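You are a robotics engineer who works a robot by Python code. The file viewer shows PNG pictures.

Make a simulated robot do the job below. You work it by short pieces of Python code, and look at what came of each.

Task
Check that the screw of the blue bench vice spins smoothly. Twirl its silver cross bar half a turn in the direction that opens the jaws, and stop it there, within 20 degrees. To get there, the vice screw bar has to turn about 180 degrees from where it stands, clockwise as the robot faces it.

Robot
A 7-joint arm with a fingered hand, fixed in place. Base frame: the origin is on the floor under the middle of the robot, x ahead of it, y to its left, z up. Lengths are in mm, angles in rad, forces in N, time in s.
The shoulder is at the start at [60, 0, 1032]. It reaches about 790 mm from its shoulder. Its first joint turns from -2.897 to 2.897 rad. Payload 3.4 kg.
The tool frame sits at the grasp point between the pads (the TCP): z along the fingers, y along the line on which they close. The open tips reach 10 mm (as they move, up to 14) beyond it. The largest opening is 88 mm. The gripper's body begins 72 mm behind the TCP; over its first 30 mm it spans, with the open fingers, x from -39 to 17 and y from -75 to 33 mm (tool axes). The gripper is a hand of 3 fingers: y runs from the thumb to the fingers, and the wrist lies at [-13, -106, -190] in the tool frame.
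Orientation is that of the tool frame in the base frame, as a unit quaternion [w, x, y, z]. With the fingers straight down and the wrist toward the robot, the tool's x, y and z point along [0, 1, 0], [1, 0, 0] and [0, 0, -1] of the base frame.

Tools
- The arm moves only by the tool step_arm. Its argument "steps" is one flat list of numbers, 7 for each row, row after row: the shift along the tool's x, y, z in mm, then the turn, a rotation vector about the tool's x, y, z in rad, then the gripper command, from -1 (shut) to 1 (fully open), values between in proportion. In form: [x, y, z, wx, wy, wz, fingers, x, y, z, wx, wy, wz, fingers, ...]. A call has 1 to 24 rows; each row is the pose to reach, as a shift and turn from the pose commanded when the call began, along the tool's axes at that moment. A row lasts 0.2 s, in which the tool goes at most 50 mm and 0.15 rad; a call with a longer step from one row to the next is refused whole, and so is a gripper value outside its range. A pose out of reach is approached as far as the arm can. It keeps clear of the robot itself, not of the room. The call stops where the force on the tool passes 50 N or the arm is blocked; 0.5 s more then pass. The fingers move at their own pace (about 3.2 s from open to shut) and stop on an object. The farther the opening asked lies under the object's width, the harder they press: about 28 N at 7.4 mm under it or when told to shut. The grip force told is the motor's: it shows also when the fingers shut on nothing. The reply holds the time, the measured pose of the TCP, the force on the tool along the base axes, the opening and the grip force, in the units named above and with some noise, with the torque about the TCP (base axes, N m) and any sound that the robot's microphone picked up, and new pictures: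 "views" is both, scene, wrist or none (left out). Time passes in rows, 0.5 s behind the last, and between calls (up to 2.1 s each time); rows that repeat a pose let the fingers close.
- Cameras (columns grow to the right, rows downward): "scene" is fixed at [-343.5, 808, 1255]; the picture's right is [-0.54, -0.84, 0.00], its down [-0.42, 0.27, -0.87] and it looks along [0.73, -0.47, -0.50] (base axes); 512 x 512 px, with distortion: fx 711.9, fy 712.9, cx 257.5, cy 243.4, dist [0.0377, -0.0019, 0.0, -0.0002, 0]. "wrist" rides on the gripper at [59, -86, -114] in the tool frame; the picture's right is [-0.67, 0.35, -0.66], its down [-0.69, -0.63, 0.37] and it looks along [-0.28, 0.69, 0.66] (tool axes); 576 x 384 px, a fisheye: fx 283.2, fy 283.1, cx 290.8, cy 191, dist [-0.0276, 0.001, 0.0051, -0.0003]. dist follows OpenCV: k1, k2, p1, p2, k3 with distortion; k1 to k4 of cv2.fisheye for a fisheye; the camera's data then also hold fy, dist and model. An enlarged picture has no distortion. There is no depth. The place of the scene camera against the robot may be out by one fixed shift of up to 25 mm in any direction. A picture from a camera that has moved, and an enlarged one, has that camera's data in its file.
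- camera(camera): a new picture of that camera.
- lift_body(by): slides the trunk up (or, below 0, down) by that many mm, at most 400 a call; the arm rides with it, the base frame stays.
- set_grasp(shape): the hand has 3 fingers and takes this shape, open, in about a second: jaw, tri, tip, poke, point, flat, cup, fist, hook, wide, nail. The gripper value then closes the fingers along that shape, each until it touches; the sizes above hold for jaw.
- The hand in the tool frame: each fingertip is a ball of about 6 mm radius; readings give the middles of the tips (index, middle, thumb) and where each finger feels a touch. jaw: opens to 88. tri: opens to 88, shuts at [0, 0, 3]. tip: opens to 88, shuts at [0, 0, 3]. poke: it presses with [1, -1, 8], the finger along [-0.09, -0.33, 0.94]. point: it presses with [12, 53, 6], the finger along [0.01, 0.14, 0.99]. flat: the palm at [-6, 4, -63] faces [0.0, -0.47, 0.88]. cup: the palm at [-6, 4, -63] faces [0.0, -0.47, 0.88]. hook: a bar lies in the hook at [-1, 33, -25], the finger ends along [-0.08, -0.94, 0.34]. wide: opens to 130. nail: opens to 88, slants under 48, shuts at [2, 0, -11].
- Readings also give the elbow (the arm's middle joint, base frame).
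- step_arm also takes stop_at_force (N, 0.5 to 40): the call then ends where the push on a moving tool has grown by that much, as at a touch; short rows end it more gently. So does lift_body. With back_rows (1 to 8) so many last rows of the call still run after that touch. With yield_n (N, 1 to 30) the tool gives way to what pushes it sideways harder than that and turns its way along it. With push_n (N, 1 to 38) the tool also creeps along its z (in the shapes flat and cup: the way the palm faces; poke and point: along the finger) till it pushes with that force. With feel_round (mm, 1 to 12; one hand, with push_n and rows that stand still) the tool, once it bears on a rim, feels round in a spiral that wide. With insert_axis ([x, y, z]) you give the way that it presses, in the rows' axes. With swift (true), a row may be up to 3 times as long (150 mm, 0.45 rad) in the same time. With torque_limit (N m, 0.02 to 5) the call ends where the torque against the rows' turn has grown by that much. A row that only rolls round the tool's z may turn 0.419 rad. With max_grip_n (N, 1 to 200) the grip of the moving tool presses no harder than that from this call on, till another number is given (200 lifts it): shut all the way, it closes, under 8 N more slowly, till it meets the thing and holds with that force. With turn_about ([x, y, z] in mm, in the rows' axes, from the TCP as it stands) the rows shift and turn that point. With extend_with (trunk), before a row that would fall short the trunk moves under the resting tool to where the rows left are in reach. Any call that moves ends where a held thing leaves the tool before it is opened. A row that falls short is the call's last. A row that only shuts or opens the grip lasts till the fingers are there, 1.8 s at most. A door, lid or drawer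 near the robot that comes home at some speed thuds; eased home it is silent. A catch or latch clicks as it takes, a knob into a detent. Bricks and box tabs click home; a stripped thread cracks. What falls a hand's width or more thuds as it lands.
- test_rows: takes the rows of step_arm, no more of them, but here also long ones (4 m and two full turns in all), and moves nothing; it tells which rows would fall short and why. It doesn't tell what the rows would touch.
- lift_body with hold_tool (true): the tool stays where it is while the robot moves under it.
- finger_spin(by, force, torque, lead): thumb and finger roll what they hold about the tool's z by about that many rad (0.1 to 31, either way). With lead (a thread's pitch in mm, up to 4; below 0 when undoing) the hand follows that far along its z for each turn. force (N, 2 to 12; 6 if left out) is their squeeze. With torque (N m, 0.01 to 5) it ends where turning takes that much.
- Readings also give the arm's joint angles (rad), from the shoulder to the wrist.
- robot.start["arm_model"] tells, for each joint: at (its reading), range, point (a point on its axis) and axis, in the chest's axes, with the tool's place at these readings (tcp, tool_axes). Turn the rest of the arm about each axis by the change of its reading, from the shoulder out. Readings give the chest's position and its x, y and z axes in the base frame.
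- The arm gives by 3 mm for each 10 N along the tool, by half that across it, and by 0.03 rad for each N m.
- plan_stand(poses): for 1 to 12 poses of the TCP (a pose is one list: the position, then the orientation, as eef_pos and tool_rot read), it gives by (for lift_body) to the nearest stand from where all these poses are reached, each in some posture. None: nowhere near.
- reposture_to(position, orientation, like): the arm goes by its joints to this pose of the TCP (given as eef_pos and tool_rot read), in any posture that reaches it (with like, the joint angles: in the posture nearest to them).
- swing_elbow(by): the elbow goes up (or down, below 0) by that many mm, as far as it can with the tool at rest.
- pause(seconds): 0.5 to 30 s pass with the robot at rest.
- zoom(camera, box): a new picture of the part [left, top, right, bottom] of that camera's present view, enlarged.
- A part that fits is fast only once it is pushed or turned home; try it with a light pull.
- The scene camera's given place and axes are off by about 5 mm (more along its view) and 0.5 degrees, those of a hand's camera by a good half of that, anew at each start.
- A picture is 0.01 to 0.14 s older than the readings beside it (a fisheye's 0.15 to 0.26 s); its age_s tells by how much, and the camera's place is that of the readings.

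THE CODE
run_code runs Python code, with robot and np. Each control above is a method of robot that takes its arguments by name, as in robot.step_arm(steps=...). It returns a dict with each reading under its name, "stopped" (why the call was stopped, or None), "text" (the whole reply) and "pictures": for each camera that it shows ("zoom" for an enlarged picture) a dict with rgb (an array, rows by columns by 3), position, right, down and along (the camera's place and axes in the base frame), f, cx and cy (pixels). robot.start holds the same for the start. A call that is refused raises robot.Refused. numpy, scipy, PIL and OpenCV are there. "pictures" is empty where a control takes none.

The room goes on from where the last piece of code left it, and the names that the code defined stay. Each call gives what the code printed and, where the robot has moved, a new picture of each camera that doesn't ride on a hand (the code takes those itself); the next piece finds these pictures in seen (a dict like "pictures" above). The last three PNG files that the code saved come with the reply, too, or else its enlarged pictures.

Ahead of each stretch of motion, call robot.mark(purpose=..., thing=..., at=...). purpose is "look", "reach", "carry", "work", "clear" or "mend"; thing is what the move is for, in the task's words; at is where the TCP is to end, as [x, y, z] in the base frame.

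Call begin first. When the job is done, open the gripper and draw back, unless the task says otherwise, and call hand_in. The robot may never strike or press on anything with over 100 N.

Request:
begin()

```text
The code runs in /workdir/runs/start0.
t: 0.0
eef_pos: [176.4, 354.8, 958.0]
tool_rot: [0.001, 0.707, 0.707, 0.0]
force: [0.0, 0.1, -0.8]
ft_torque: [-0.03, 0.01, -0.02]
grip_width: 87.6
gripper_force: 0.0
shape: jaw
fingertips: [[5.2, 49.5, 1.7], [-9.3, 49.7, 2.8], [0.1, -49.5, 1.3]]
joint angles: [-1.501, 0.106, 0.04, 2.033, -0.742, 1.11, 1.92]
elbow: [63.0, 58.0, 1285.7]
trunk travel left (down, up): [-505.0, 85.0]
chest position: [-0.5, 0.6, 1032.0]
chest axes: [[1.0, 0.0, 0.0009], [0.0, 1.0, -0.0011], [-0.0009, 0.0011, 1.0]]
at 0 s; pictures: scene
```

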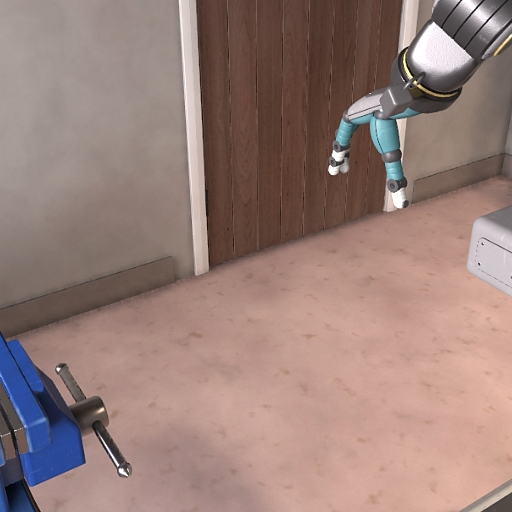

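```python
import numpy as np, cv2
from PIL import Image
print(robot.start.keys())
print(robot.start['arm_model'])
for k,v in robot.start['pictures'].items():
    print(k,{a:b for a,b in v.items() if a!='rgb'})
r=robot.camera(camera='wrist'); w0=r['pictures']['wrist']; print({a:b for a,b in w0.items() if a!='rgb'})
Image.fromarray(w0['rgb']).resize((1152,768),Image.LANCZOS).save('w0.png')
r=robot.zoom(camera='scene',box=[0,330,170,500]); z0=r['pictures']['zoom']; print({a:b for a,b in z0.items() if a!='rgb'}, z0['rgb'].shape)
Image.fromarray(z0['rgb']).save('z0.png')
print(r['text'])
```

```text
dict_keys(['stopped', 'text', 't', 'eef_pos', 'tool_rot', 'force', 'ft_torque', 'grip_width', 'gripper_force', 'shape', 'fingertips', 'joint angles', 'elbow', 'trunk travel left (down, up)', 'chest position', 'chest axes', 'pictures', 'arm_model'])
{'at': [-1.50046, 0.10629, 0.03962, 2.03418, -0.74142, 1.10968, 1.91899], 'range': [[-2.86234, 2.86234], [-1.46608, 2.05949], [-2.56563, 2.56563], [0.03491, 2.56563], [-2.86234, 2.86234], [-2.00713, 2.00713], [-3.00197, 3.00197]], 'point': [[60.8, -1.0, -153.2], [60.9, -1.1, 0.3], [61.5, 7.1, 78.0], [64.1, 60.2, 255.6], [67.1, 162.4, 231.0], [72.1, 340.3, 117.3], [114.1, 340.3, 61.3]], 'axis': [[-0.0009, 0.0011, -1.0], [-0.9975, 0.0703, 0.0009], [0.0083, 0.1048, 0.9945], [-0.9995, 0.031, 0.0051], [0.0234, 0.8424, -0.5384], [-0.7513, -0.3405, -0.5653], [0.6011, 0.0007, -0.7992]], 'slides': [False, False, False, False, False, False, False], 'tcp': [177.8, 353.1, -72.6], 'tool_axes': [[0.0002, 1.0, 0.001], [1.0, -0.0002, -0.0009], [-0.0009, 0.001, -1.0]]}
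scene {'position': array([-343.5,  808. , 1255. ]), 'right': array([-0.5436, -0.8393,  0.    ]), 'down': array([-0.419 ,  0.2714, -0.8665]), 'along': array([ 0.7273, -0.471 , -0.4992]), 'f': 711.9, 'cx': 257.5, 'cy': 243.4, 'fy': 712.9, 'dist': array([ 0.0377, -0.0019,  0.    , -0.0002,  0.    ]), 'model': 'radial', 'age_s': 0.08}
wrist {'position': array([  90. ,  413.3, 1073.6]), 'right': array([ 0.349 , -0.6691,  0.6561]), 'down': array([-0.6284, -0.6865, -0.3657]), 'along': array([ 0.6951, -0.2847, -0.6601]), 'f': 283.2, 'cx': 290.8, 'cy': 191.0, 'fy': 283.1, 'dist': array([-0.0276,  0.001 ,  0.0051, -0.0003]), 'model': 'fisheye', 'age_s': 0.191}
{'position': array([  90. ,  413.3, 1073.6]), 'right': array([ 0.349 , -0.6691,  0.6561]), 'down': array([-0.6284, -0.6865, -0.3657]), 'along': array([ 0.6951, -0.2847, -0.6601]), 'f': 283.2, 'cx': 290.8, 'cy': 191.0, 'fy': 283.1, 'dist': array([-0.0276,  0.001 ,  0.0051, -0.0003]), 'model': 'fisheye', 'age_s': 0.191}
{'position': array([-343.5,  808. , 1255. ]), 'right': array([-0.5436, -0.8393,  0.    ]), 'down': array([-0.419 ,  0.2714, -0.8665]), 'along': array([ 0.7273, -0.471 , -0.4992]), 'f': 2155.5, 'cx': 775.3, 'cy': -260.2, 'age_s': 0.08} (512, 512, 3)
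3.03 times; it has an f, cx and cy of its own
at 0 s; pictures: w0.png, z0.png
```

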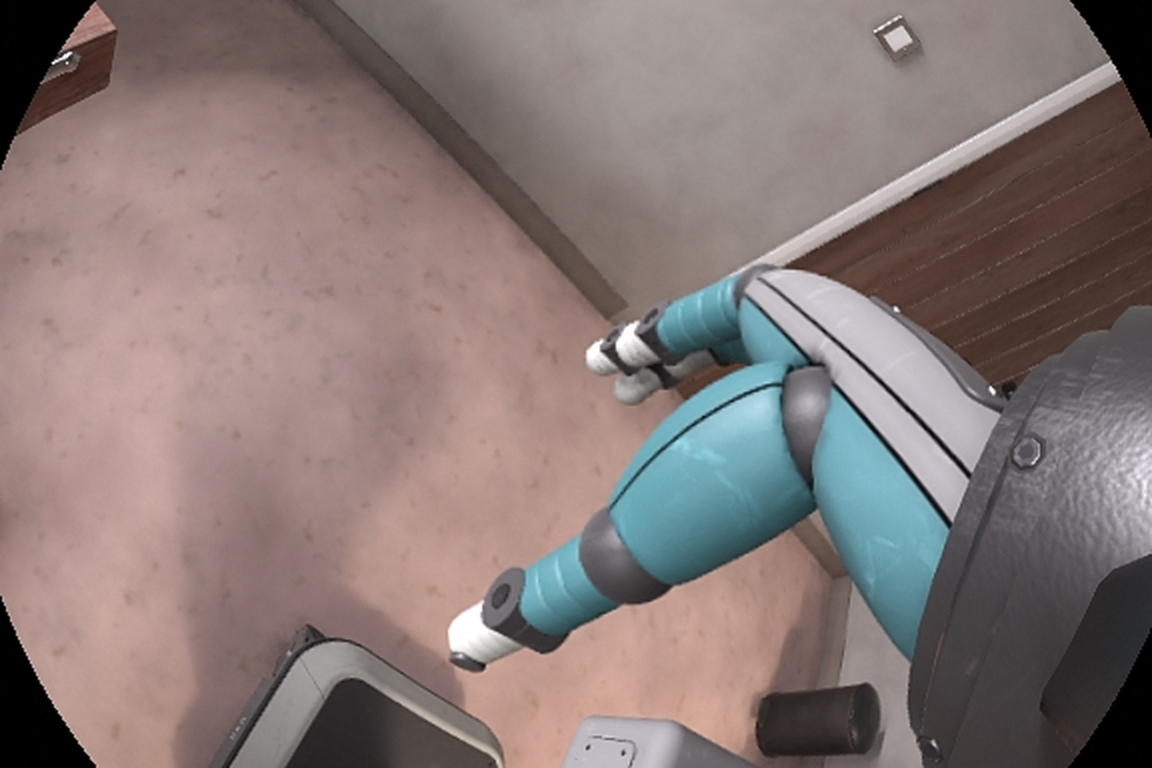

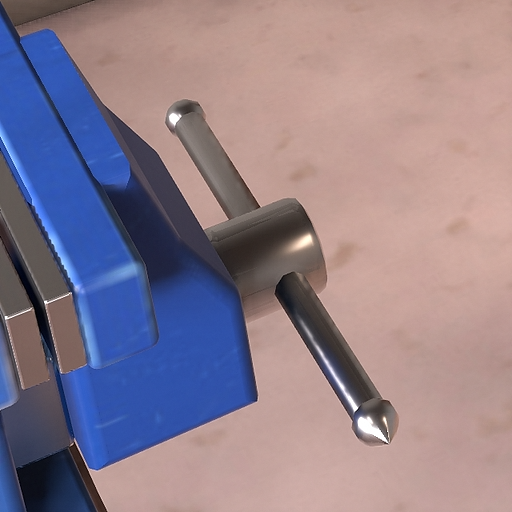

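```python
r=robot.zoom(camera='wrist',box=[0,0,96,80]); zw=r['pictures']['zoom']; print({a:b for a,b in zw.items() if a!='rgb'}, zw['rgb'].shape)
Image.fromarray(zw['rgb']).save('zw.png')
r=robot.zoom(camera='scene',box=[45,355,130,440]); z1=r['pictures']['zoom']; print({a:b for a,b in z1.items() if a!='rgb'})
Image.fromarray(z1['rgb']).resize((1024,1024),Image.LANCZOS).save('z1.png')
r=robot.zoom(camera='scene',box=[60,395,145,480]); z2=r['pictures']['zoom']; print({a:b for a,b in z2.items() if a!='rgb'})
Image.fromarray(z2['rgb']).resize((1024,1024),Image.LANCZOS).save('z2.png')
```

```text
{'position': array([  90. ,  413.3, 1073.6]), 'right': array([ 0.349 , -0.6691,  0.6561]), 'down': array([-0.6284, -0.6865, -0.3657]), 'along': array([ 0.6951, -0.2847, -0.6601]), 'f': 353.4, 'cx': 757.6, 'cy': 757.6, 'age_s': 0.191} (576, 576, 3)
{'position': array([-343.5,  808. , 1255. ]), 'right': array([-0.5436, -0.8393,  0.    ]), 'down': array([-0.419 ,  0.2714, -0.8665]), 'along': array([ 0.7273, -0.471 , -0.4992]), 'f': 4311.1, 'cx': 1280.9, 'cy': -672.3, 'age_s': 0.08}
{'position': array([-343.5,  808. , 1255. ]), 'right': array([-0.5436, -0.8393,  0.    ]), 'down': array([-0.419 ,  0.2714, -0.8665]), 'along': array([ 0.7273, -0.471 , -0.4992]), 'f': 4306.8, 'cx': 1188.9, 'cy': -911.0, 'age_s': 0.08}
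at 0 s; pictures: zw.png, z1.png, z2.png
```

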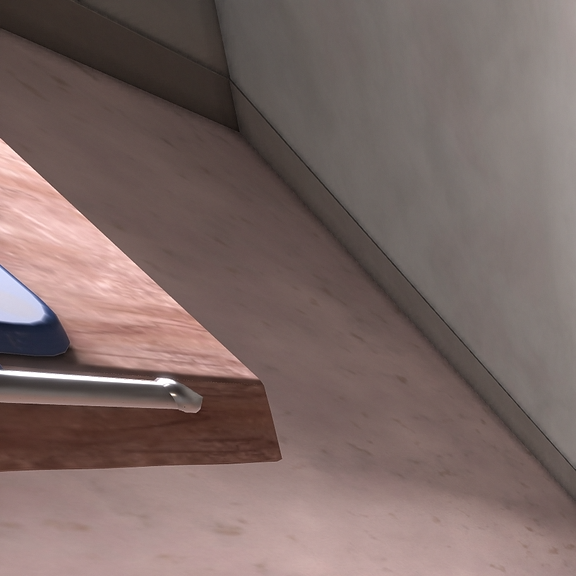

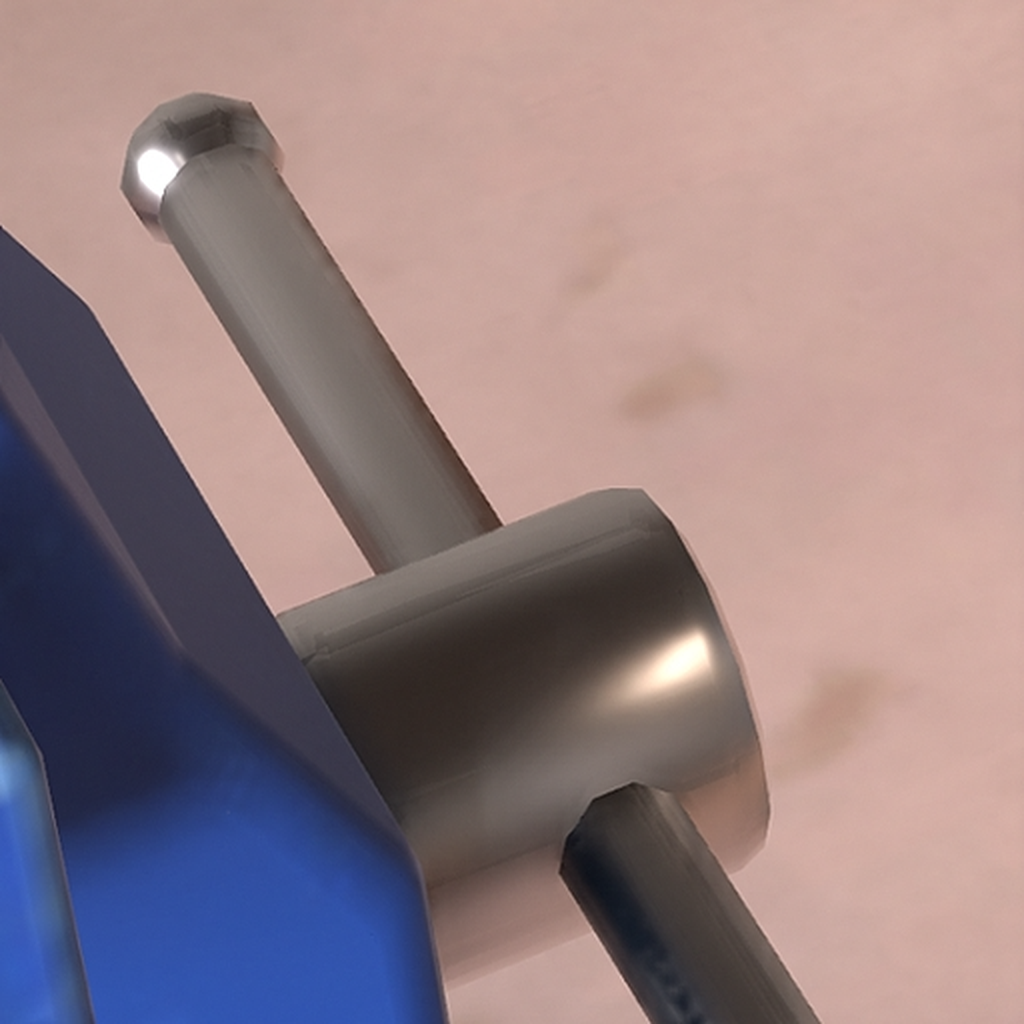

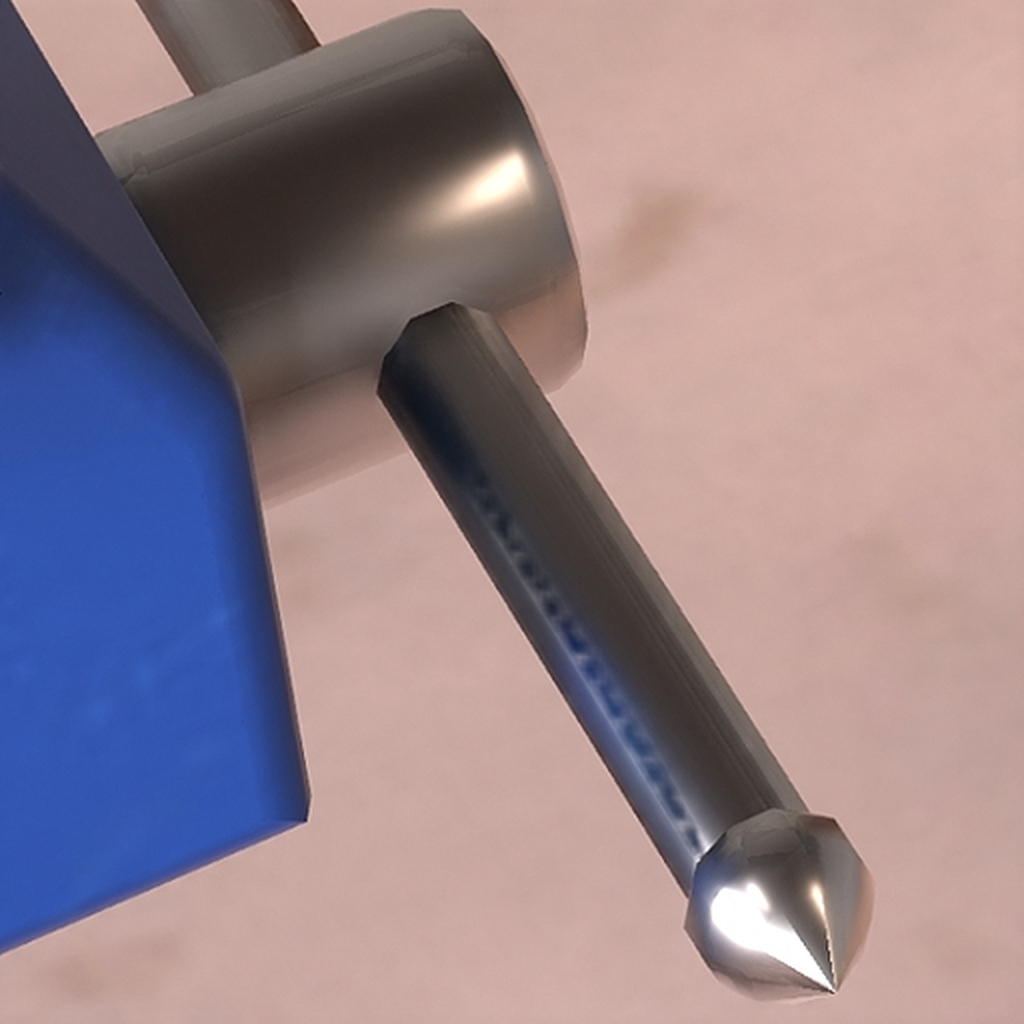

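```python
def ray(p,u,v):
    m=p.get('model')
    if m=='fisheye':
        K=np.array([[p['f'],0,p['cx']],[0,p['fy'],p['cy']],[0,0,1.]])
        x,y=cv2.fisheye.undistortPoints(np.array([[[u,v]]],float),K,np.array(p['dist'],float))[0,0]
    elif m=='radial':
        K=np.array([[p['f'],0,p['cx']],[0,p['fy'],p['cy']],[0,0,1.]])
        x,y=cv2.undistortPoints(np.array([[[u,v]]],float),K,np.array(p['dist'],float))[0,0]
    else:
        x,y=(u-p['cx'])/p['f'],(v-p['cy'])/p['f']
    d=p['right']*x+p['down']*y+p['along']
    return np.array(p['position'],float),d/np.linalg.norm(d)
def proj(p,X):
    d=np.array(X,float)-p['position']; c=np.array([d@p['right'],d@p['down'],d@p['along']])
    m=p.get('model')
    if m=='fisheye':
        r=np.hypot(c[0],c[1]); th=np.arctan2(r,c[2]); k=p['dist']
        td=th*(1+k[0]*th**2+k[1]*th**4+k[2]*th**6+k[3]*th**8)
        return np.array([p['f']*td*c[0]/r+p['cx'],p['fy']*td*c[1]/r+p['cy']])
    x,y=c[0]/c[2],c[1]/c[2]
    if m=='radial':
        k1,k2,p1,p2,k3=p['dist']; r2=x*x+y*y; s=1+k1*r2+k2*r2*r2+k3*r2**3
        x,y=x*s+2*p1*x*y+p2*(r2+2*x*x),y*s+p1*(r2+2*y*y)+2*p2*x*y
        return np.array([p['f']*x+p['cx'],p['fy']*y+p['cy']])
    return np.array([p['f']*x+p['cx'],p['f']*y+p['cy']])
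def tri(rays):
    A=np.zeros((3,3));b=np.zeros(3)
    for o,d in rays:
        M=np.eye(3)-np.outer(d,d);A+=M;b+=M@o
    X=np.linalg.solve(A,b)
    return X,[np.linalg.norm(np.cross(X-o,d)) for o,d in rays]
np.set_printoptions(precision=3,suppress=True)
rs=[ray(z1,101.5,85),ray(zw,180,395)]
Xf,e=tri(rs);print(Xf,e,np.linalg.norm(Xf-rs[0][0]))
def plane(p,a,b):
    n=np.cross(ray(p,*a)[1],ray(p,*b)[1]);return n/np.linalg.norm(n)
def hdir(n):
    d=np.cross(n,[0,0,1]);return d/np.linalg.norm(d)
print('bench edge',hdir(plane(zw,(0,470),(280,461))))
print('bench side',hdir(plane(zw,(0,137),(261,380))))
print('jaw bottom',hdir(plane(z0,(102,468),(255,402))))
print('hub top',hdir(plane(z1,(140,306),(303,245))))
print('jaw top edge',hdir(plane(z0,(0,92),(72,292))),hdir(plane(z0,(55,31),(130,162))))
print('bar',hdir(plane(z0,(186,118),(376,422))), hdir(plane(zw,(0,387),(170,393))))
n1=plane(z0,(186,118),(376,422)); n2=plane(zw,(0,387),(160,393))
d=np.cross(n1,n2);print(d/np.linalg.norm(d))
r=robot.zoom(camera='scene',box=[0,330,90,420]); z3=r['pictures']['zoom']
Image.fromarray(z3['rgb']).resize((1024,1024),Image.LANCZOS).save('z3.png')
r=robot.zoom(camera='scene',box=[0,412,100,512]); z4=r['pictures']['zoom']
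Image.fromarray(z4['rgb']).resize((1024,1024),Image.LANCZOS).save('z4.png')
r=robot.zoom(camera='wrist',box=[0,0,60,60]); zw2=r['pictures']['zoom']; print({a:b for a,b in zw2.items() if a!='rgb'})
Image.fromarray(zw2['rgb']).save('zw2.png')
```

```text
[217.707 679.839 818.977] [np.float64(15.9752571472423), np.float64(15.97525714724233)] 722.1454162362824
bench edge [-1.     0.004  0.   ]
bench side [ 0.004  1.    -0.   ]
jaw bottom [ 0.006  1.    -0.   ]
hub top [ 0.024  1.    -0.   ]
jaw top edge [ 0.997 -0.078  0.   ] [ 1.    -0.004  0.   ]
bar [ 1.    -0.003  0.   ] [-0.999 -0.038  0.   ]
[-1.    -0.005 -0.026]
{'position': array([  90. ,  413.3, 1073.6]), 'right': array([ 0.349, -0.669,  0.656]), 'down': array([-0.628, -0.686, -0.366]), 'along': array([ 0.695, -0.285, -0.66 ]), 'f': 399.0, 'cx': 855.4, 'cy': 855.4, 'age_s': 0.191}
at 0 s; pictures: z3.png, z4.png, zw2.png
```

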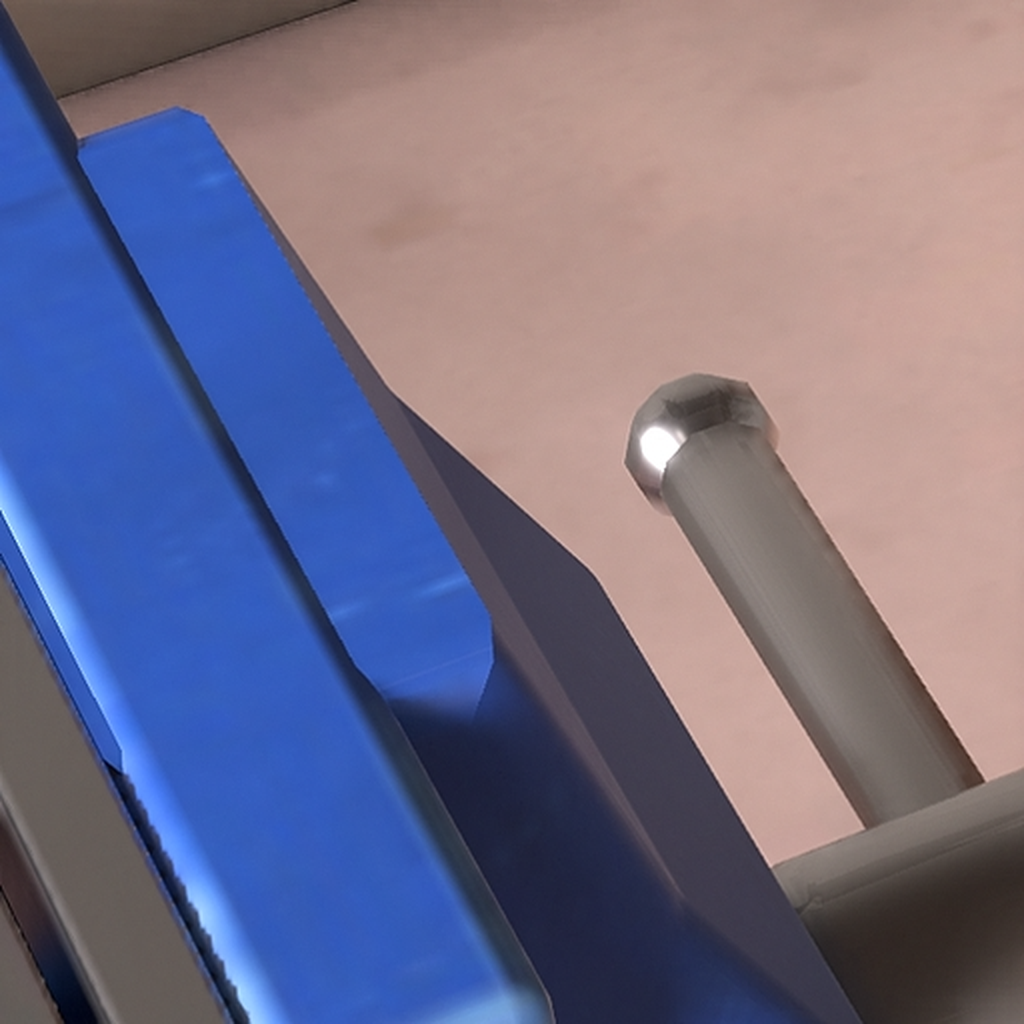

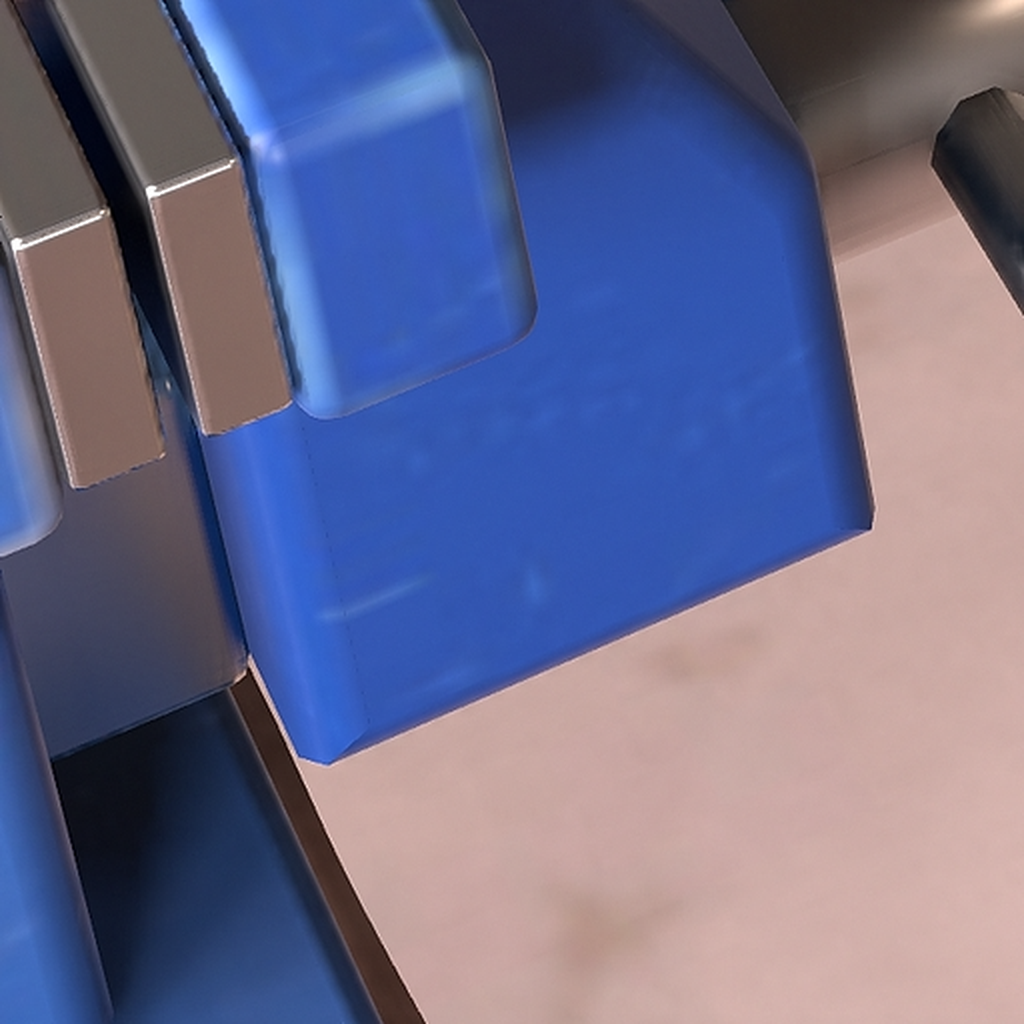

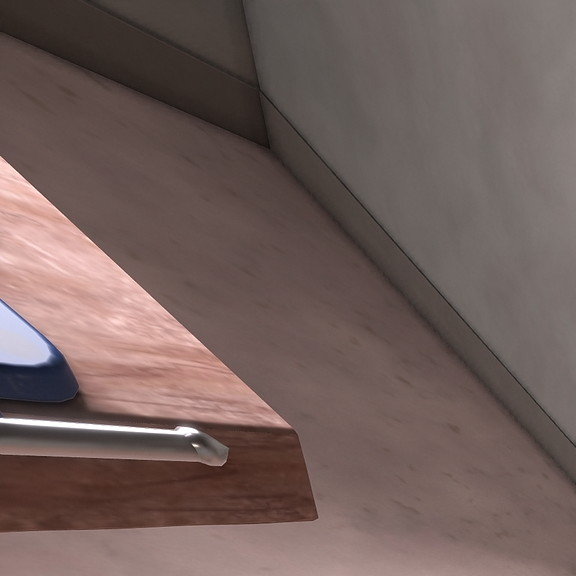

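```python
from scipy.spatial.transform import Rotation as Ro
def Rq(q): return Ro.from_quat([q[1],q[2],q[3],q[0]]).as_matrix()
def qR(R):
    q=Ro.from_matrix(R).as_quat(); return [float(q[3]),float(q[0]),float(q[1]),float(q[2])]
S=robot.start
P0=np.array(S['eef_pos']);R0=Rq(S['tool_rot'])
tips=[P0+R0@np.array(t) for t in S['fingertips']]
r=robot.zoom(camera='scene',box=[315,115,425,225]); z5=r['pictures']['zoom']
im=cv2.resize(z5['rgb'],None,fx=2,fy=2,interpolation=cv2.INTER_CUBIC)
for t in tips:
    u=proj(z5,t)*2; print(t,u)
    cv2.circle(im,(int(u[0]),int(u[1])),int(2*6*z5['f']/((t-z5['position'])@z5['along'])),(255,0,0),1)
Image.fromarray(im).save('z5.png')
im=cv2.resize(w0['rgb'],None,fx=2,fy=2,interpolation=cv2.INTER_CUBIC)
for t in tips:
    u=proj(w0,t)*2; print(t,u)
    cv2.circle(im,(int(u[0]),int(u[1])),int(2*6*w0['f']/np.linalg.norm(t-w0['position'])),(255,0,0),1)
Image.fromarray(im).save('w0m.png')
```

```text
[225.902 359.998 956.363] [ 34.281 324.494]
[226.104 345.496 955.283] [131.303 306.641]
[126.902 354.898 956.63 ] [638.631 614.318]
[225.902 359.998 956.363] [600.287 364.046]
[226.104 345.496 955.283] [626.447 394.614]
[126.902 354.898 956.63 ] [474.602 639.51 ]
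at 0 s; pictures: z5.png, w0m.png
```

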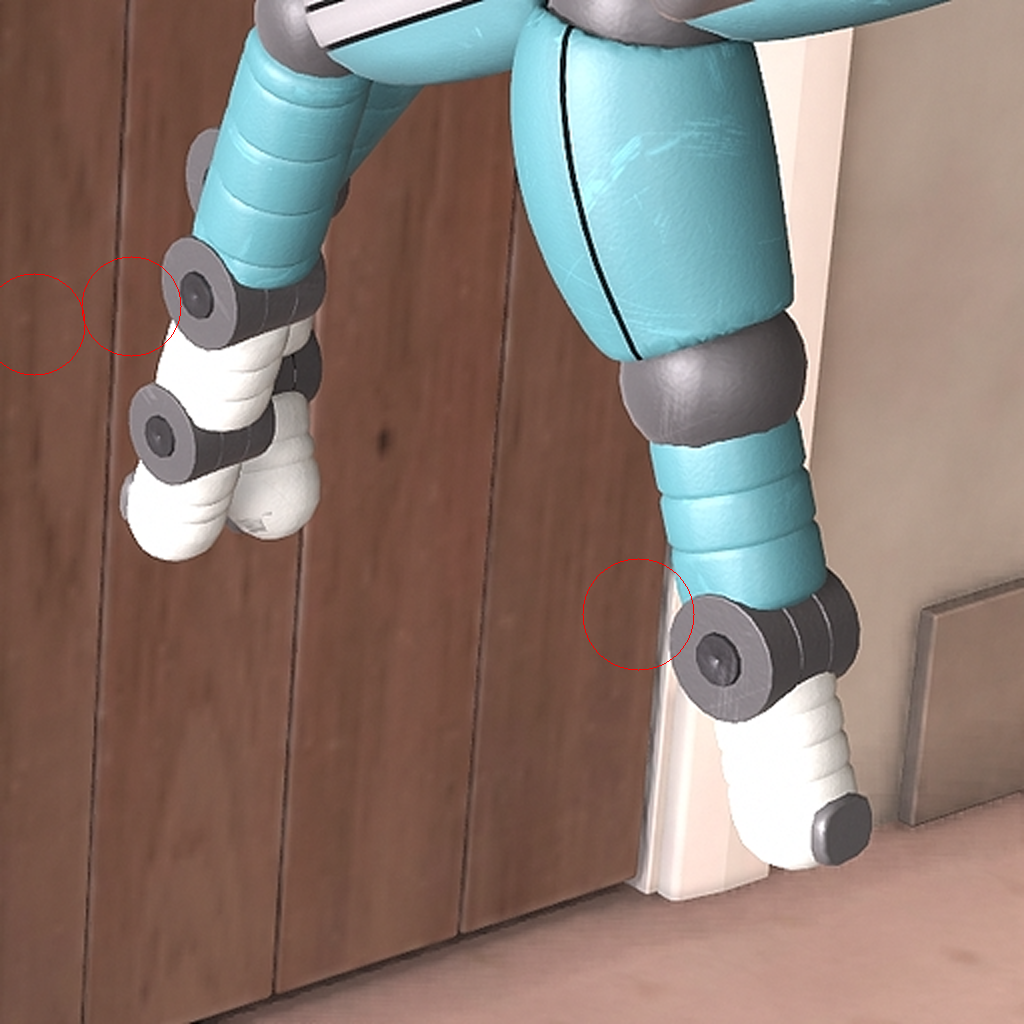

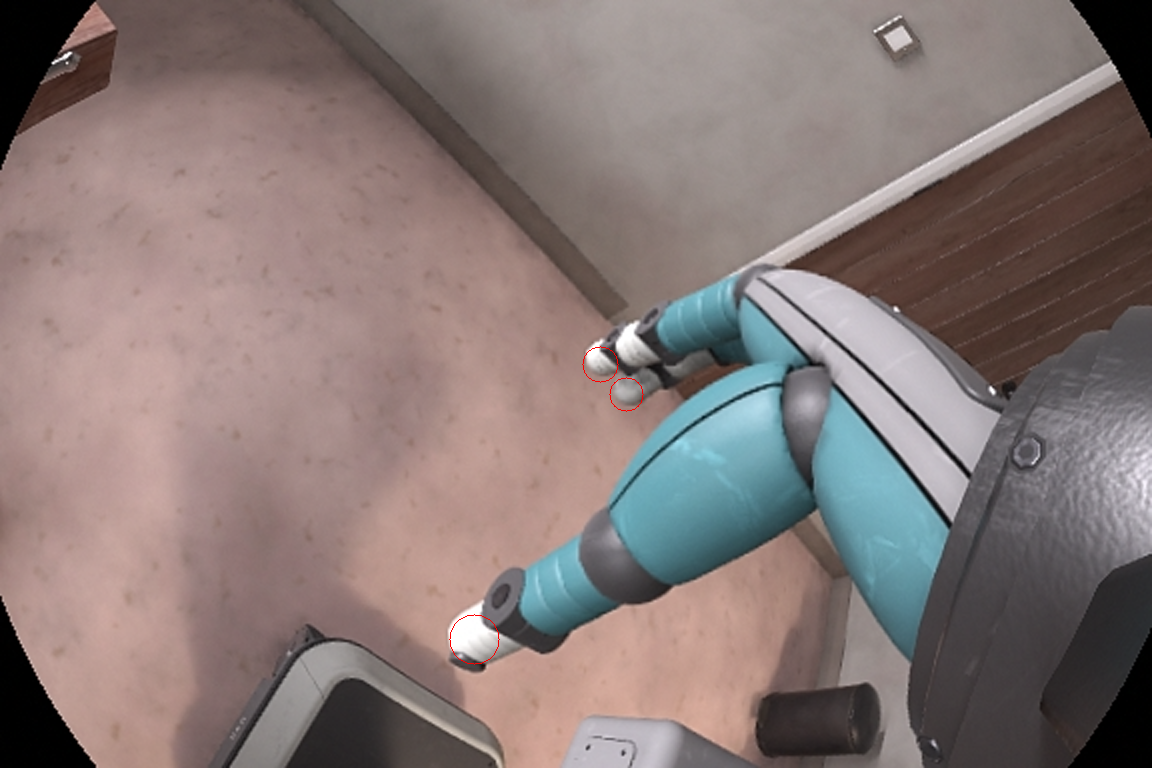

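```python
from scipy.optimize import least_squares
obs=[(177,511),(272,492),(793,808)]
def sh(p,s):
    q=dict(p);q['position']=np.array(p['position'])+s;return q
f=lambda s: np.concatenate([(proj(sh(z5,s),t)*2-np.array(o))/4 for t,o in zip(tips,obs)]+[s/15])
sol=least_squares(f,np.zeros(3));sS=sol.x;print(sS,sol.fun)
rs=[ray(sh(z1,sS),101.5,85),ray(zw,180,395)]
Xf,e=tri(rs);print('far',Xf,e)
o,d=ray(sh(z2,sS),390,452.5); Xn=o+d*(Xf[1]-o[1])/d[1]; print('near (same y)',Xn)
Xn=o+d*(Xf[2]-o[2])/d[2]; print('near (same z)',Xn)
C=(Xf+Xn)/2; print(C,np.linalg.norm(Xf-Xn), proj(sh(z1,sS),C)*2)
dep=(C-sh(z1,sS)['position'])@z1['along']; print('mm/px(1024)',dep/z1['f']/2)
```

```text
[13.049 12.452 21.46 ] [ 0.322 -0.685  0.266 -0.796 -0.567  1.302  0.87   0.83   1.431]
far [227.886 686.737 826.07 ] [np.float64(2.3485236485529235), np.float64(2.3485236485528183)]
near (same y) [ 74.96  686.737 825.556]
near (same z) [ 74.498 686.889 826.07 ]
[151.192 686.813 826.07 ] 153.38779091532012 [539.506 711.841]
mm/px(1024) 0.0740040105542331
at 0 s; pictures: none, as the robot has not moved
```

```python
AM=S['arm_model']
qa=np.array(AM['at']);rng=np.array(AM['range']);pts=np.array(AM['point']);axs=np.array(AM['axis'])
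chest=np.array(S['chest position'])
def fk(q,dz=0,full=False):
    R=np.eye(3);t=np.zeros(3);js=[]
    for i in range(7):
        js.append(R@pts[i]+t+chest+[0,0,dz])
        Ri=Ro.from_rotvec(axs[i]/np.linalg.norm(axs[i])*(q[i]-qa[i])).as_matrix()
        t=R@(pts[i]-Ri@pts[i])+t;R=R@Ri
    p=R@np.array(AM['tcp'])+t+chest+[0,0,dz];Rt=R@np.array(AM['tool_axes']).T
    return (p,Rt,js) if full else (p,Rt)
def ik(p,R,q0,dz=0,w=1.0):
    def f(q):
        a,b=fk(q,dz);return np.concatenate([a-p,300*Ro.from_matrix(b@R.T).as_rotvec(),w*(q-q0)*np.array([2,2,2,2,1,1,.7])])
    s=least_squares(f,np.clip(q0,rng[:,0]+.02,rng[:,1]-.02),bounds=(rng[:,0]+.01,rng[:,1]-.01))
    return s.x,np.linalg.norm(s.fun[:6])
def rot(ax,deg): return Ro.from_rotvec(np.array(ax,float)*np.radians(deg)).as_matrix()
def rows(poses,Pc,Rc):
    out=[]
    for p,R,g in poses:
        out+=list(Rc.T@(np.array(p)-Pc))+list(Ro.from_matrix(Rc.T@R).as_rotvec())+[g]
    return [float(x) for x in out]
def slerp(Ra,Rb,s): return Ra@Ro.from_rotvec(s*Ro.from_matrix(Ra.T@Rb).as_rotvec()).as_matrix()
RB=np.array([[-1,0,0],[0,0,1],[0,1,0.]]).T
q0=np.array(S['joint angles'])
for side in(-1,1):
  for tilt in(10,20):
    Rs=rot([1,0,0],-tilt)@RB; Ps=C+[side*48,0,0]
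    q=q0.copy()
    for s in np.linspace(0,1,15)[1:]:
        q,e=ik(P0+(Ps-[0,90,0]-P0)*s,slerp(R0,Rs,s),q)
    print('side',side,'tilt',tilt,'pre',q,round(e,1))
    for a in range(0,181,15):
        M=rot([0,1,0],a);q,e=ik(C+M@(Ps-C),M@Rs,q)
        if a%45==0: print('  ',a,q,round(e,1))
    ps=[(Ps-[0,90,0],Rs,0),(Ps,Rs,0)]+[(C+rot([0,1,0],a)@(Ps-C),rot([0,1,0],a)@Rs,0) for a in range(15,181,15)]
    print(robot.test_rows(steps=rows(ps,P0,R0))['text'])
```

```text
side -1 tilt 10 pre [-1.674  1.44  -0.054  1.339 -2.852  1.672  2.992] 85.4
   0 [-1.557  2.049 -0.179  0.058 -2.852  1.015  2.992] 52.7
   45 [-1.655  1.887  0.635  0.045 -2.852  0.837  2.992] 103.1
   90 [-1.504  1.748  1.432  0.045 -2.852  0.47   2.992] 108.4
   135 [-1.376  1.815  2.195  0.045 -2.852  0.206  2.992] 74.4
   180 [-1.288  1.851  2.556  0.045 -1.76   0.361  2.246] 55.5
would fall short: row 1, 2, 3, 4, 5, 6, 7, 8, 9, 10, 11, 12, 13, 14 (row 1: joint 5, 7 at its end (1 is at the shoulder); short by 81.0 mm and 0.593 rad; another posture of the arm reaches the last pose; with extend_with the robot looks for a place from which the rows are in reach)
fingertips at the last pose, as now bent (base frame): [[205.0, 697.0, 779.0], [191.0, 698.0, 778.0], [200.0, 679.0, 877.0]]
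side -1 tilt 20 pre [-1.666  1.264 -0.034  1.542 -2.852  1.517  2.992] 81.4
   0 [-1.638  1.589 -0.108  0.827 -2.852  1.143  2.992] 67.2
   45 [-1.243  1.334  0.691  1.12  -2.852  0.987  2.992] 111.8
   90 [-0.755  1.618  1.406  1.223 -2.852  0.659  2.992] 101.4
   135 [-0.734  2.049  1.886  1.07  -2.776  0.405  2.992] 55.4
   180 [-0.749  2.049  1.753  0.892 -1.897  0.118  2.992] 34.3
would fall short: row 1, 2, 3, 4, 5, 6, 7, 8, 9, 10, 11, 12, 13, 14 (row 1: joint 5, 7 at its end (1 is at the shoulder); short by 72.0 mm and 0.489 rad; another posture of the arm reaches the last pose; with extend_with the robot looks for a place from which the rows are in reach)
fingertips at the last pose, as now bent (base frame): [[205.0, 705.0, 782.0], [191.0, 706.0, 781.0], [200.0, 670.0, 874.0]]
side 1 tilt 10 pre [-1.555  1.516 -0.111  1.19  -2.852  1.598  2.992] 123.9
   0 [-1.429  2.049 -0.215  0.045 -2.852  0.984  2.992] 86.1
   45 [-1.549  1.947  0.625  0.045 -2.852  0.758  2.992] 128.6
   90 [-1.479  1.863  1.44   0.045 -2.852  0.402  2.992] 124.6
   135 [-1.451  1.908  2.217  0.045 -2.852  0.168  2.992] 85.0
   180 [-1.494  1.858  2.556  0.045 -2.371  0.241  2.932] 70.8
would fall short: row 1, 2, 3, 4, 5, 6, 7, 8, 9, 10, 11, 12, 13, 14 (row 1: joint 5, 7 at its end (1 is at the shoulder); short by 99.0 mm and 0.733 rad; another posture of the arm reaches the last pose; with extend_with the robot looks for a place from which the rows are in reach)
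fingertips at the last pose, as now bent (base frame): [[109.0, 697.0, 779.0], [95.0, 698.0, 779.0], [104.0, 679.0, 877.0]]
side 1 tilt 20 pre [-1.558  1.304 -0.086  1.449 -2.852  1.451  2.992] 120.5
   0 [-1.424  2.009 -0.206  0.045 -2.852  0.797  2.992] 85.7
   45 [-1.494  1.909  0.617  0.045 -2.852  0.519  2.992] 126.9
   90 [-1.388  1.88   1.425  0.045 -2.852  0.103  2.992] 119.5
   135 [-1.52   2.008  0.249  0.045  0.286 -0.362  1.855] 46.4
   180 [-1.502  1.931  1.502  0.045 -1.377 -0.1    2.992] 68.4
would fall short: row 1, 2, 3, 4, 5, 6, 7, 8, 9, 10, 11, 12, 13, 14 (row 1: joint 5, 7 at its end (1 is at the shoulder); short by 95.0 mm and 0.663 rad; another posture of the arm reaches the last pose; with extend_with the robot looks for a place from which the rows are in reach)
fingertips at the last pose, as now bent (base frame): [[109.0, 705.0, 782.0], [95.0, 706.0, 781.0], [104.0, 670.0, 875.0]]
at 0 s; pictures: scene
```

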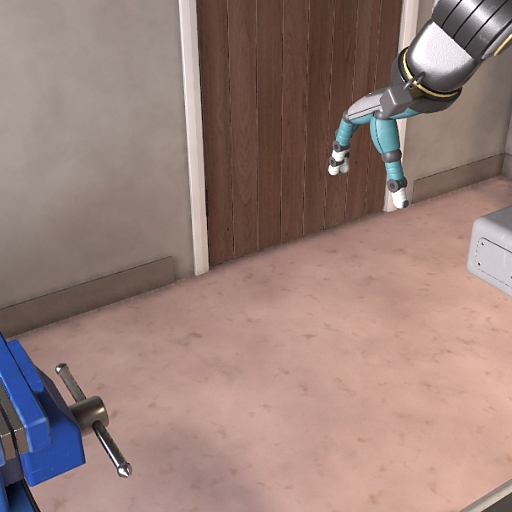

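```python
def path_q(poses,q):
    out=[]
    for p,R,g in poses:
        q,e=ik(p,R,q);out.append((q,e))
    return out
# pinch, other wrist branch
for side in(-1,1):
  for tilt in(20,30):
   for nm,Rb,qs in(('B',rot([1,0,0],-tilt)@RB,[-1.5,1.3,0,1,0,-.8,0]),('A',rot([0,1,0],180)@rot([1,0,0],-tilt)@RB,[-1.5,1.3,0,1,0,-.8,-2.9])):
    Ps=C+[side*48,0,0]
    q,e=ik(Ps-[0,90,0],Rb,np.array(qs,float),w=.3)
    print(nm,'side',side,'tilt',tilt,'pre',q,round(e,1))
    for a in range(0,181,15):
        M=rot([0,1,0],a);q,e=ik(C+M@(Ps-C),M@Rb,q)
        if a%90==0: print('  ',a,q,round(e,1))
# finger twirl
tipP=np.array([12,53,0.])
for roll in(90,120,150,180):
  for pitch in (10,20):
    Rf=rot([1,0,0],-pitch)@rot([0,1,0],roll)@RB
    tip=lambda a:C+[0,6,0]+rot([0,1,0],a)@np.array([-55,0,-11.])
    pre=tip(-10)-Rf@tipP-[0,90,0]
    ps=[(P0+(pre-P0)*s,slerp(R0,Rf,s),1) for s in np.linspace(0,1,11)[1:]]+[(tip(a)-Rf@tipP,Rf,1) for a in range(0,181,15)]
    o=path_q(ps,q0)
    print('roll',roll,'pitch',pitch,'turn',np.linalg.norm(Ro.from_matrix(R0.T@Rf).as_rotvec()))
    for i in (4,9,10,16,22): print('  ',i,o[i][0],round(o[i][1],1))
    print(robot.test_rows(steps=rows(ps,P0,R0))['text'])
```

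```text
B side -1 tilt 20 pre [-1.46   1.272 -0.038  1.559 -0.106 -1.562  0.071] 0.0
   0 [-1.47   1.49  -0.029  1.009 -0.096 -1.23   0.089] 0.0
   90 [-1.399  1.243  0.08   1.236  0.188 -0.927  1.379] 0.0
   180 [-1.003  1.365  0.51   1.139 -0.525 -0.471  2.992] 0.0
A side -1 tilt 20 pre [-1.615  1.033 -0.137  1.749 -0.075 -0.915 -2.992] 0.0
   0 [-1.595  1.241 -0.132  1.251 -0.092 -0.627 -2.954] 0.0
   90 [-1.39   1.208 -0.124  1.203 -0.628 -1.003 -1.066] 0.0
   180 [-1.274  1.58  -0.028  0.814 -0.301 -1.157  0.24 ] 0.0
B side -1 tilt 30 pre [-1.462  1.135 -0.04   1.676 -0.124 -1.368  0.076] 0.0
   0 [-1.473  1.34  -0.031  1.167 -0.115 -1.064  0.098] 0.0
   90 [-1.362  1.251  0.017  1.214 -0.104 -0.895  1.619] 0.0
   180 [-0.98   1.507  0.582  1.043 -0.653 -0.646  2.992] 0.0
A side -1 tilt 30 pre [-1.633  1.162 -0.156  1.674 -0.02  -1.138 -2.992] 0.0
   0 [-1.606  1.362 -0.154  1.164 -0.021 -0.83  -2.979] 0.0
   90 [-1.478  1.173 -0.137  1.28  -0.332 -0.939 -1.24 ] 0.0
   180 [-1.317  1.417 -0.104  1.005 -0.299 -1.023  0.297] 0.0
B side 1 tilt 20 pre [-1.316  1.325 -0.15   1.431 -0.233 -1.528  0.239] 0.0
   0 [-1.323  1.584 -0.131  0.814 -0.212 -1.168  0.284] 0.0
   90 [-1.417  1.603  0.066  0.884  0.175 -0.932  1.398] 0.0
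   180 [-1.353  1.252  0.23   1.251 -0.125 -0.605  2.992] 0.0
A side 1 tilt 20 pre [-1.376  1.069 -0.144  1.657 -0.369 -0.91  -2.863] 0.0
   0 [-1.387  1.292 -0.126  1.139 -0.425 -0.623 -2.736] 0.0
   90 [-1.331  1.548 -0.039  0.887 -0.656 -0.996 -1.131] 0.0
   180 [-1.367  1.497  0.148  1.009 -0.242 -1.215 -0.003] 0.0
B side 1 tilt 30 pre [-1.326  1.189 -0.16   1.553 -0.289 -1.347  0.257] 0.0
   0 [-1.337  1.419 -0.14   1.005 -0.274 -1.028  0.316] 0.0
   90 [-1.372  1.616  0.001  0.852 -0.098 -0.899  1.63 ] 0.0
   180 [-1.331  1.378  0.271  1.164 -0.203 -0.805  2.992] 0.0
A side 1 tilt 30 pre [-1.372  1.192 -0.142  1.581 -0.294 -1.123 -2.908] 0.0
   0 [-1.382  1.414 -0.127  1.043 -0.307 -0.81  -2.826] 0.0
   90 [-1.393  1.501 -0.013  0.988 -0.372 -0.955 -1.337] 0.0
   180 [-1.38   1.344  0.113  1.167 -0.204 -1.052  0.011] 0.0
roll 90 pitch 10 turn 1.3976784237174713
   4 [-2.587  0.739 -0.968  2.075 -0.928  0.298  2.992] 0.1
   9 [-2.752  2.049 -1.418  1.471  0.552  0.273  2.992] 20.4
   10 [-2.316  2.049 -1.744  0.895  0.594  0.488  2.992] 24.1
   16 [-2.317  2.021 -1.763  1.058  0.703  0.375  2.853] 0.0
   22 [-2.185  2.049 -1.692  1.021  0.547  0.236  2.992] 8.3
would fall short: row 8, 9, 10, 11, 12, 13, 14, 15, 16, 17, 18, 19, 20, 21, 22, 23 (row 8: joint 5, 7 at its end (1 is at the shoulder); short by 27.0 mm and 0.122 rad; another posture of the arm reaches the last pose; with extend_with the robot looks for a place from which the rows are in reach)
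fingertips at the last pose, as now bent (base frame): [[203.0, 693.0, 831.0], [204.0, 692.0, 817.0], [104.0, 691.0, 826.0]]
roll 90 pitch 20 turn 1.2231456165320709
   4 [-2.198  0.524 -0.529  2.027 -1.169  0.549  2.992] 0.2
   9 [-2.708  1.883 -1.305  1.465  0.301  0.254  2.992] 0.0
   10 [-2.289  1.895 -1.489  0.835  0.27   0.499  2.992] 0.1
   16 [-2.331  1.747 -1.454  1.09   0.424  0.331  2.68 ] 0.0
   22 [-2.191  1.848 -1.453  1.045  0.406  0.209  2.759] 0.0
would fall short: row 9, 10, 11, 12, 13, 14, 15, 16, 17, 18, 19, 20, 21, 22, 23 (row 9: joint 5, 7 at its end (1 is at the shoulder); short by 30.0 mm and 0.122 rad; another posture of the arm reaches the last pose; with extend_with the robot looks for a place from which the rows are in reach)
fingertips at the last pose, as now bent (base frame): [[203.0, 692.0, 831.0], [204.0, 688.0, 817.0], [104.0, 689.0, 827.0]]
roll 120 pitch 10 turn 1.4772797613390505
   4 [-1.939  0.415 -0.301  2.007 -1.036  0.545  2.992] 0.1
   9 [-2.635  1.608 -1.196  1.525  0.555  0.154  2.992] 0.0
   10 [-2.293  1.787 -1.471  0.903  0.722  0.458  2.992] 0.1
   16 [-2.297  1.627 -1.443  1.086  0.928  0.395  2.604] 0.0
   22 [-2.159  1.674 -1.36   1.066  1.066  0.249  2.434] 0.0
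would fall short: row 8, 9, 10, 11, 12, 13, 14, 15, 16, 17, 18, 19, 20, 21, 22, 23 (row 8: joint 5, 7 at its end (1 is at the shoulder); short by 15.0 mm and 0.07 rad; another posture of the arm reaches the last pose; with extend_with the robot looks for a place from which the rows are in reach)
fingertips at the last pose, as now bent (base frame): [[200.0, 694.0, 834.0], [193.0, 692.0, 821.0], [111.0, 700.0, 879.0]]
roll 120 pitch 20 turn 1.3175493261608102
   4 [-1.597  0.429  0.085  1.928 -1.055  0.722  2.895] 0.0
   9 [-2.514  1.392 -1.052  1.468  0.23   0.251  2.992] 0.0
   10 [-2.152  1.557 -1.083  0.765  0.232  0.567  2.992] 0.1
   16 [-2.152  1.383 -1.091  0.941  0.341  0.506  2.737] 0.0
   22 [-2.024  1.455 -1.052  0.943  0.414  0.362  2.646] 0.0
would fall short: row 9, 10, 11, 12, 13, 14, 15, 16, 17 (row 9: joint 5, 7 at its end (1 is at the shoulder); short by 20.0 mm and 0.087 rad; another posture of the arm reaches the last pose; with extend_with the robot looks for a place from which the rows are in reach)
fingertips at the last pose, as now bent (base frame): [[200.0, 693.0, 834.0], [193.0, 690.0, 821.0], [111.0, 707.0, 877.0]]
roll 150 pitch 10 turn 1.69250844697852
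   4 [-1.529  0.37   0.05   1.914 -0.713  0.612  2.737] 0.0
   9 [-2.276  1.034 -0.755  1.601  0.324  0.017  2.992] 0.0
   10 [-2.077  1.305 -0.811  0.988  0.418  0.329  2.992] 0.0
   16 [-2.015  1.142 -0.811  1.053  0.529  0.38   2.742] 0.0
   22 [-1.848  1.213 -0.728  1.027  0.731  0.281  2.463] 0.0
would fall short: row 7, 8, 9, 10, 11, 12, 13, 14, 15, 16, 17, 18, 19, 20, 21, 22, 23 (row 7: the arm would meet the robot's body; short by 6.0 mm and 0.035 rad; another posture of the arm reaches the last pose; with extend_with the robot looks for a place from which the rows are in reach)
fingertips at the last pose, as now bent (base frame): [[199.0, 694.0, 838.0], [187.0, 694.0, 830.0], [145.0, 708.0, 920.0]]
roll 150 pitch 20 turn 1.5658539641783962
   4 [-1.534  0.425  0.061  1.811 -0.646  0.744  2.652] 0.0
   9 [-2.159  0.999 -0.662  1.449  0.179  0.281  2.992] 0.0
   10 [-1.912  1.354 -0.69   0.659  0.277  0.661  2.992] 0.1
   16 [-1.857  1.212 -0.705  0.714  0.351  0.717  2.819] 0.0
   22 [-1.729  1.293 -0.686  0.704  0.457  0.615  2.67 ] 0.0
would fall short: row 8, 9, 10, 11, 12, 13, 14, 15 (row 8: the arm would meet the robot's body; short by 9.0 mm and 0.052 rad; another posture of the arm reaches the last pose; with extend_with the robot looks for a place from which the rows are in reach)
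fingertips at the last pose, as now bent (base frame): [[199.0, 694.0, 837.0], [187.0, 693.0, 830.0], [145.0, 722.0, 916.0]]
roll 180 pitch 10 turn 1.998265031920415
   4 [-1.437  0.395  0.021  1.792 -0.236  0.701  2.394] 0.0
   9 [-1.507  0.767  0.042  1.614  0.114  0.012  2.982] 0.0
   10 [-1.588  1.082 -0.074  0.996  0.19   0.319  2.992] 0.0
   16 [-1.512  0.978 -0.088  0.963  0.283  0.467  2.857] 0.0
   22 [-1.378  1.113 -0.068  0.863  0.45   0.462  2.61 ] 0.0
every row is in reach
fingertips at the last pose, as now bent (base frame): [[200.0, 695.0, 842.0], [186.0, 696.0, 841.0], [195.0, 711.0, 939.0]]
roll 180 pitch 20 turn 1.9074379232496703
   4 [-1.455  0.462  0.031  1.677 -0.279  0.845  2.44 ] 0.0
   9 [-1.584  0.824 -0.06   1.414  0.158  0.333  2.992] 0.0
   10 [-1.655  1.311 -0.377  0.525  0.457  0.77   2.992] 0.2
   16 [-1.531  1.336 -0.423  0.254  0.502  1.004  2.972] 0.4
   22 [-1.411  1.42  -0.392  0.241  0.556  0.934  2.83 ] 6.4
would fall short: row 19, 20, 21, 22, 23 (row 19: the arm is stretched; short by 9.0 mm and 0.0 rad; no clear posture reaches the last pose from here; it does with the tool turned by [0.524, 0.0, 0.0] rad about the base axes; with extend_with the robot looks for a place from which the rows are in reach)
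fingertips at the last pose, as now bent (base frame): [[200.0, 696.0, 841.0], [186.0, 696.0, 840.0], [195.0, 728.0, 935.0]]
at 0 s; pictures: scene
```

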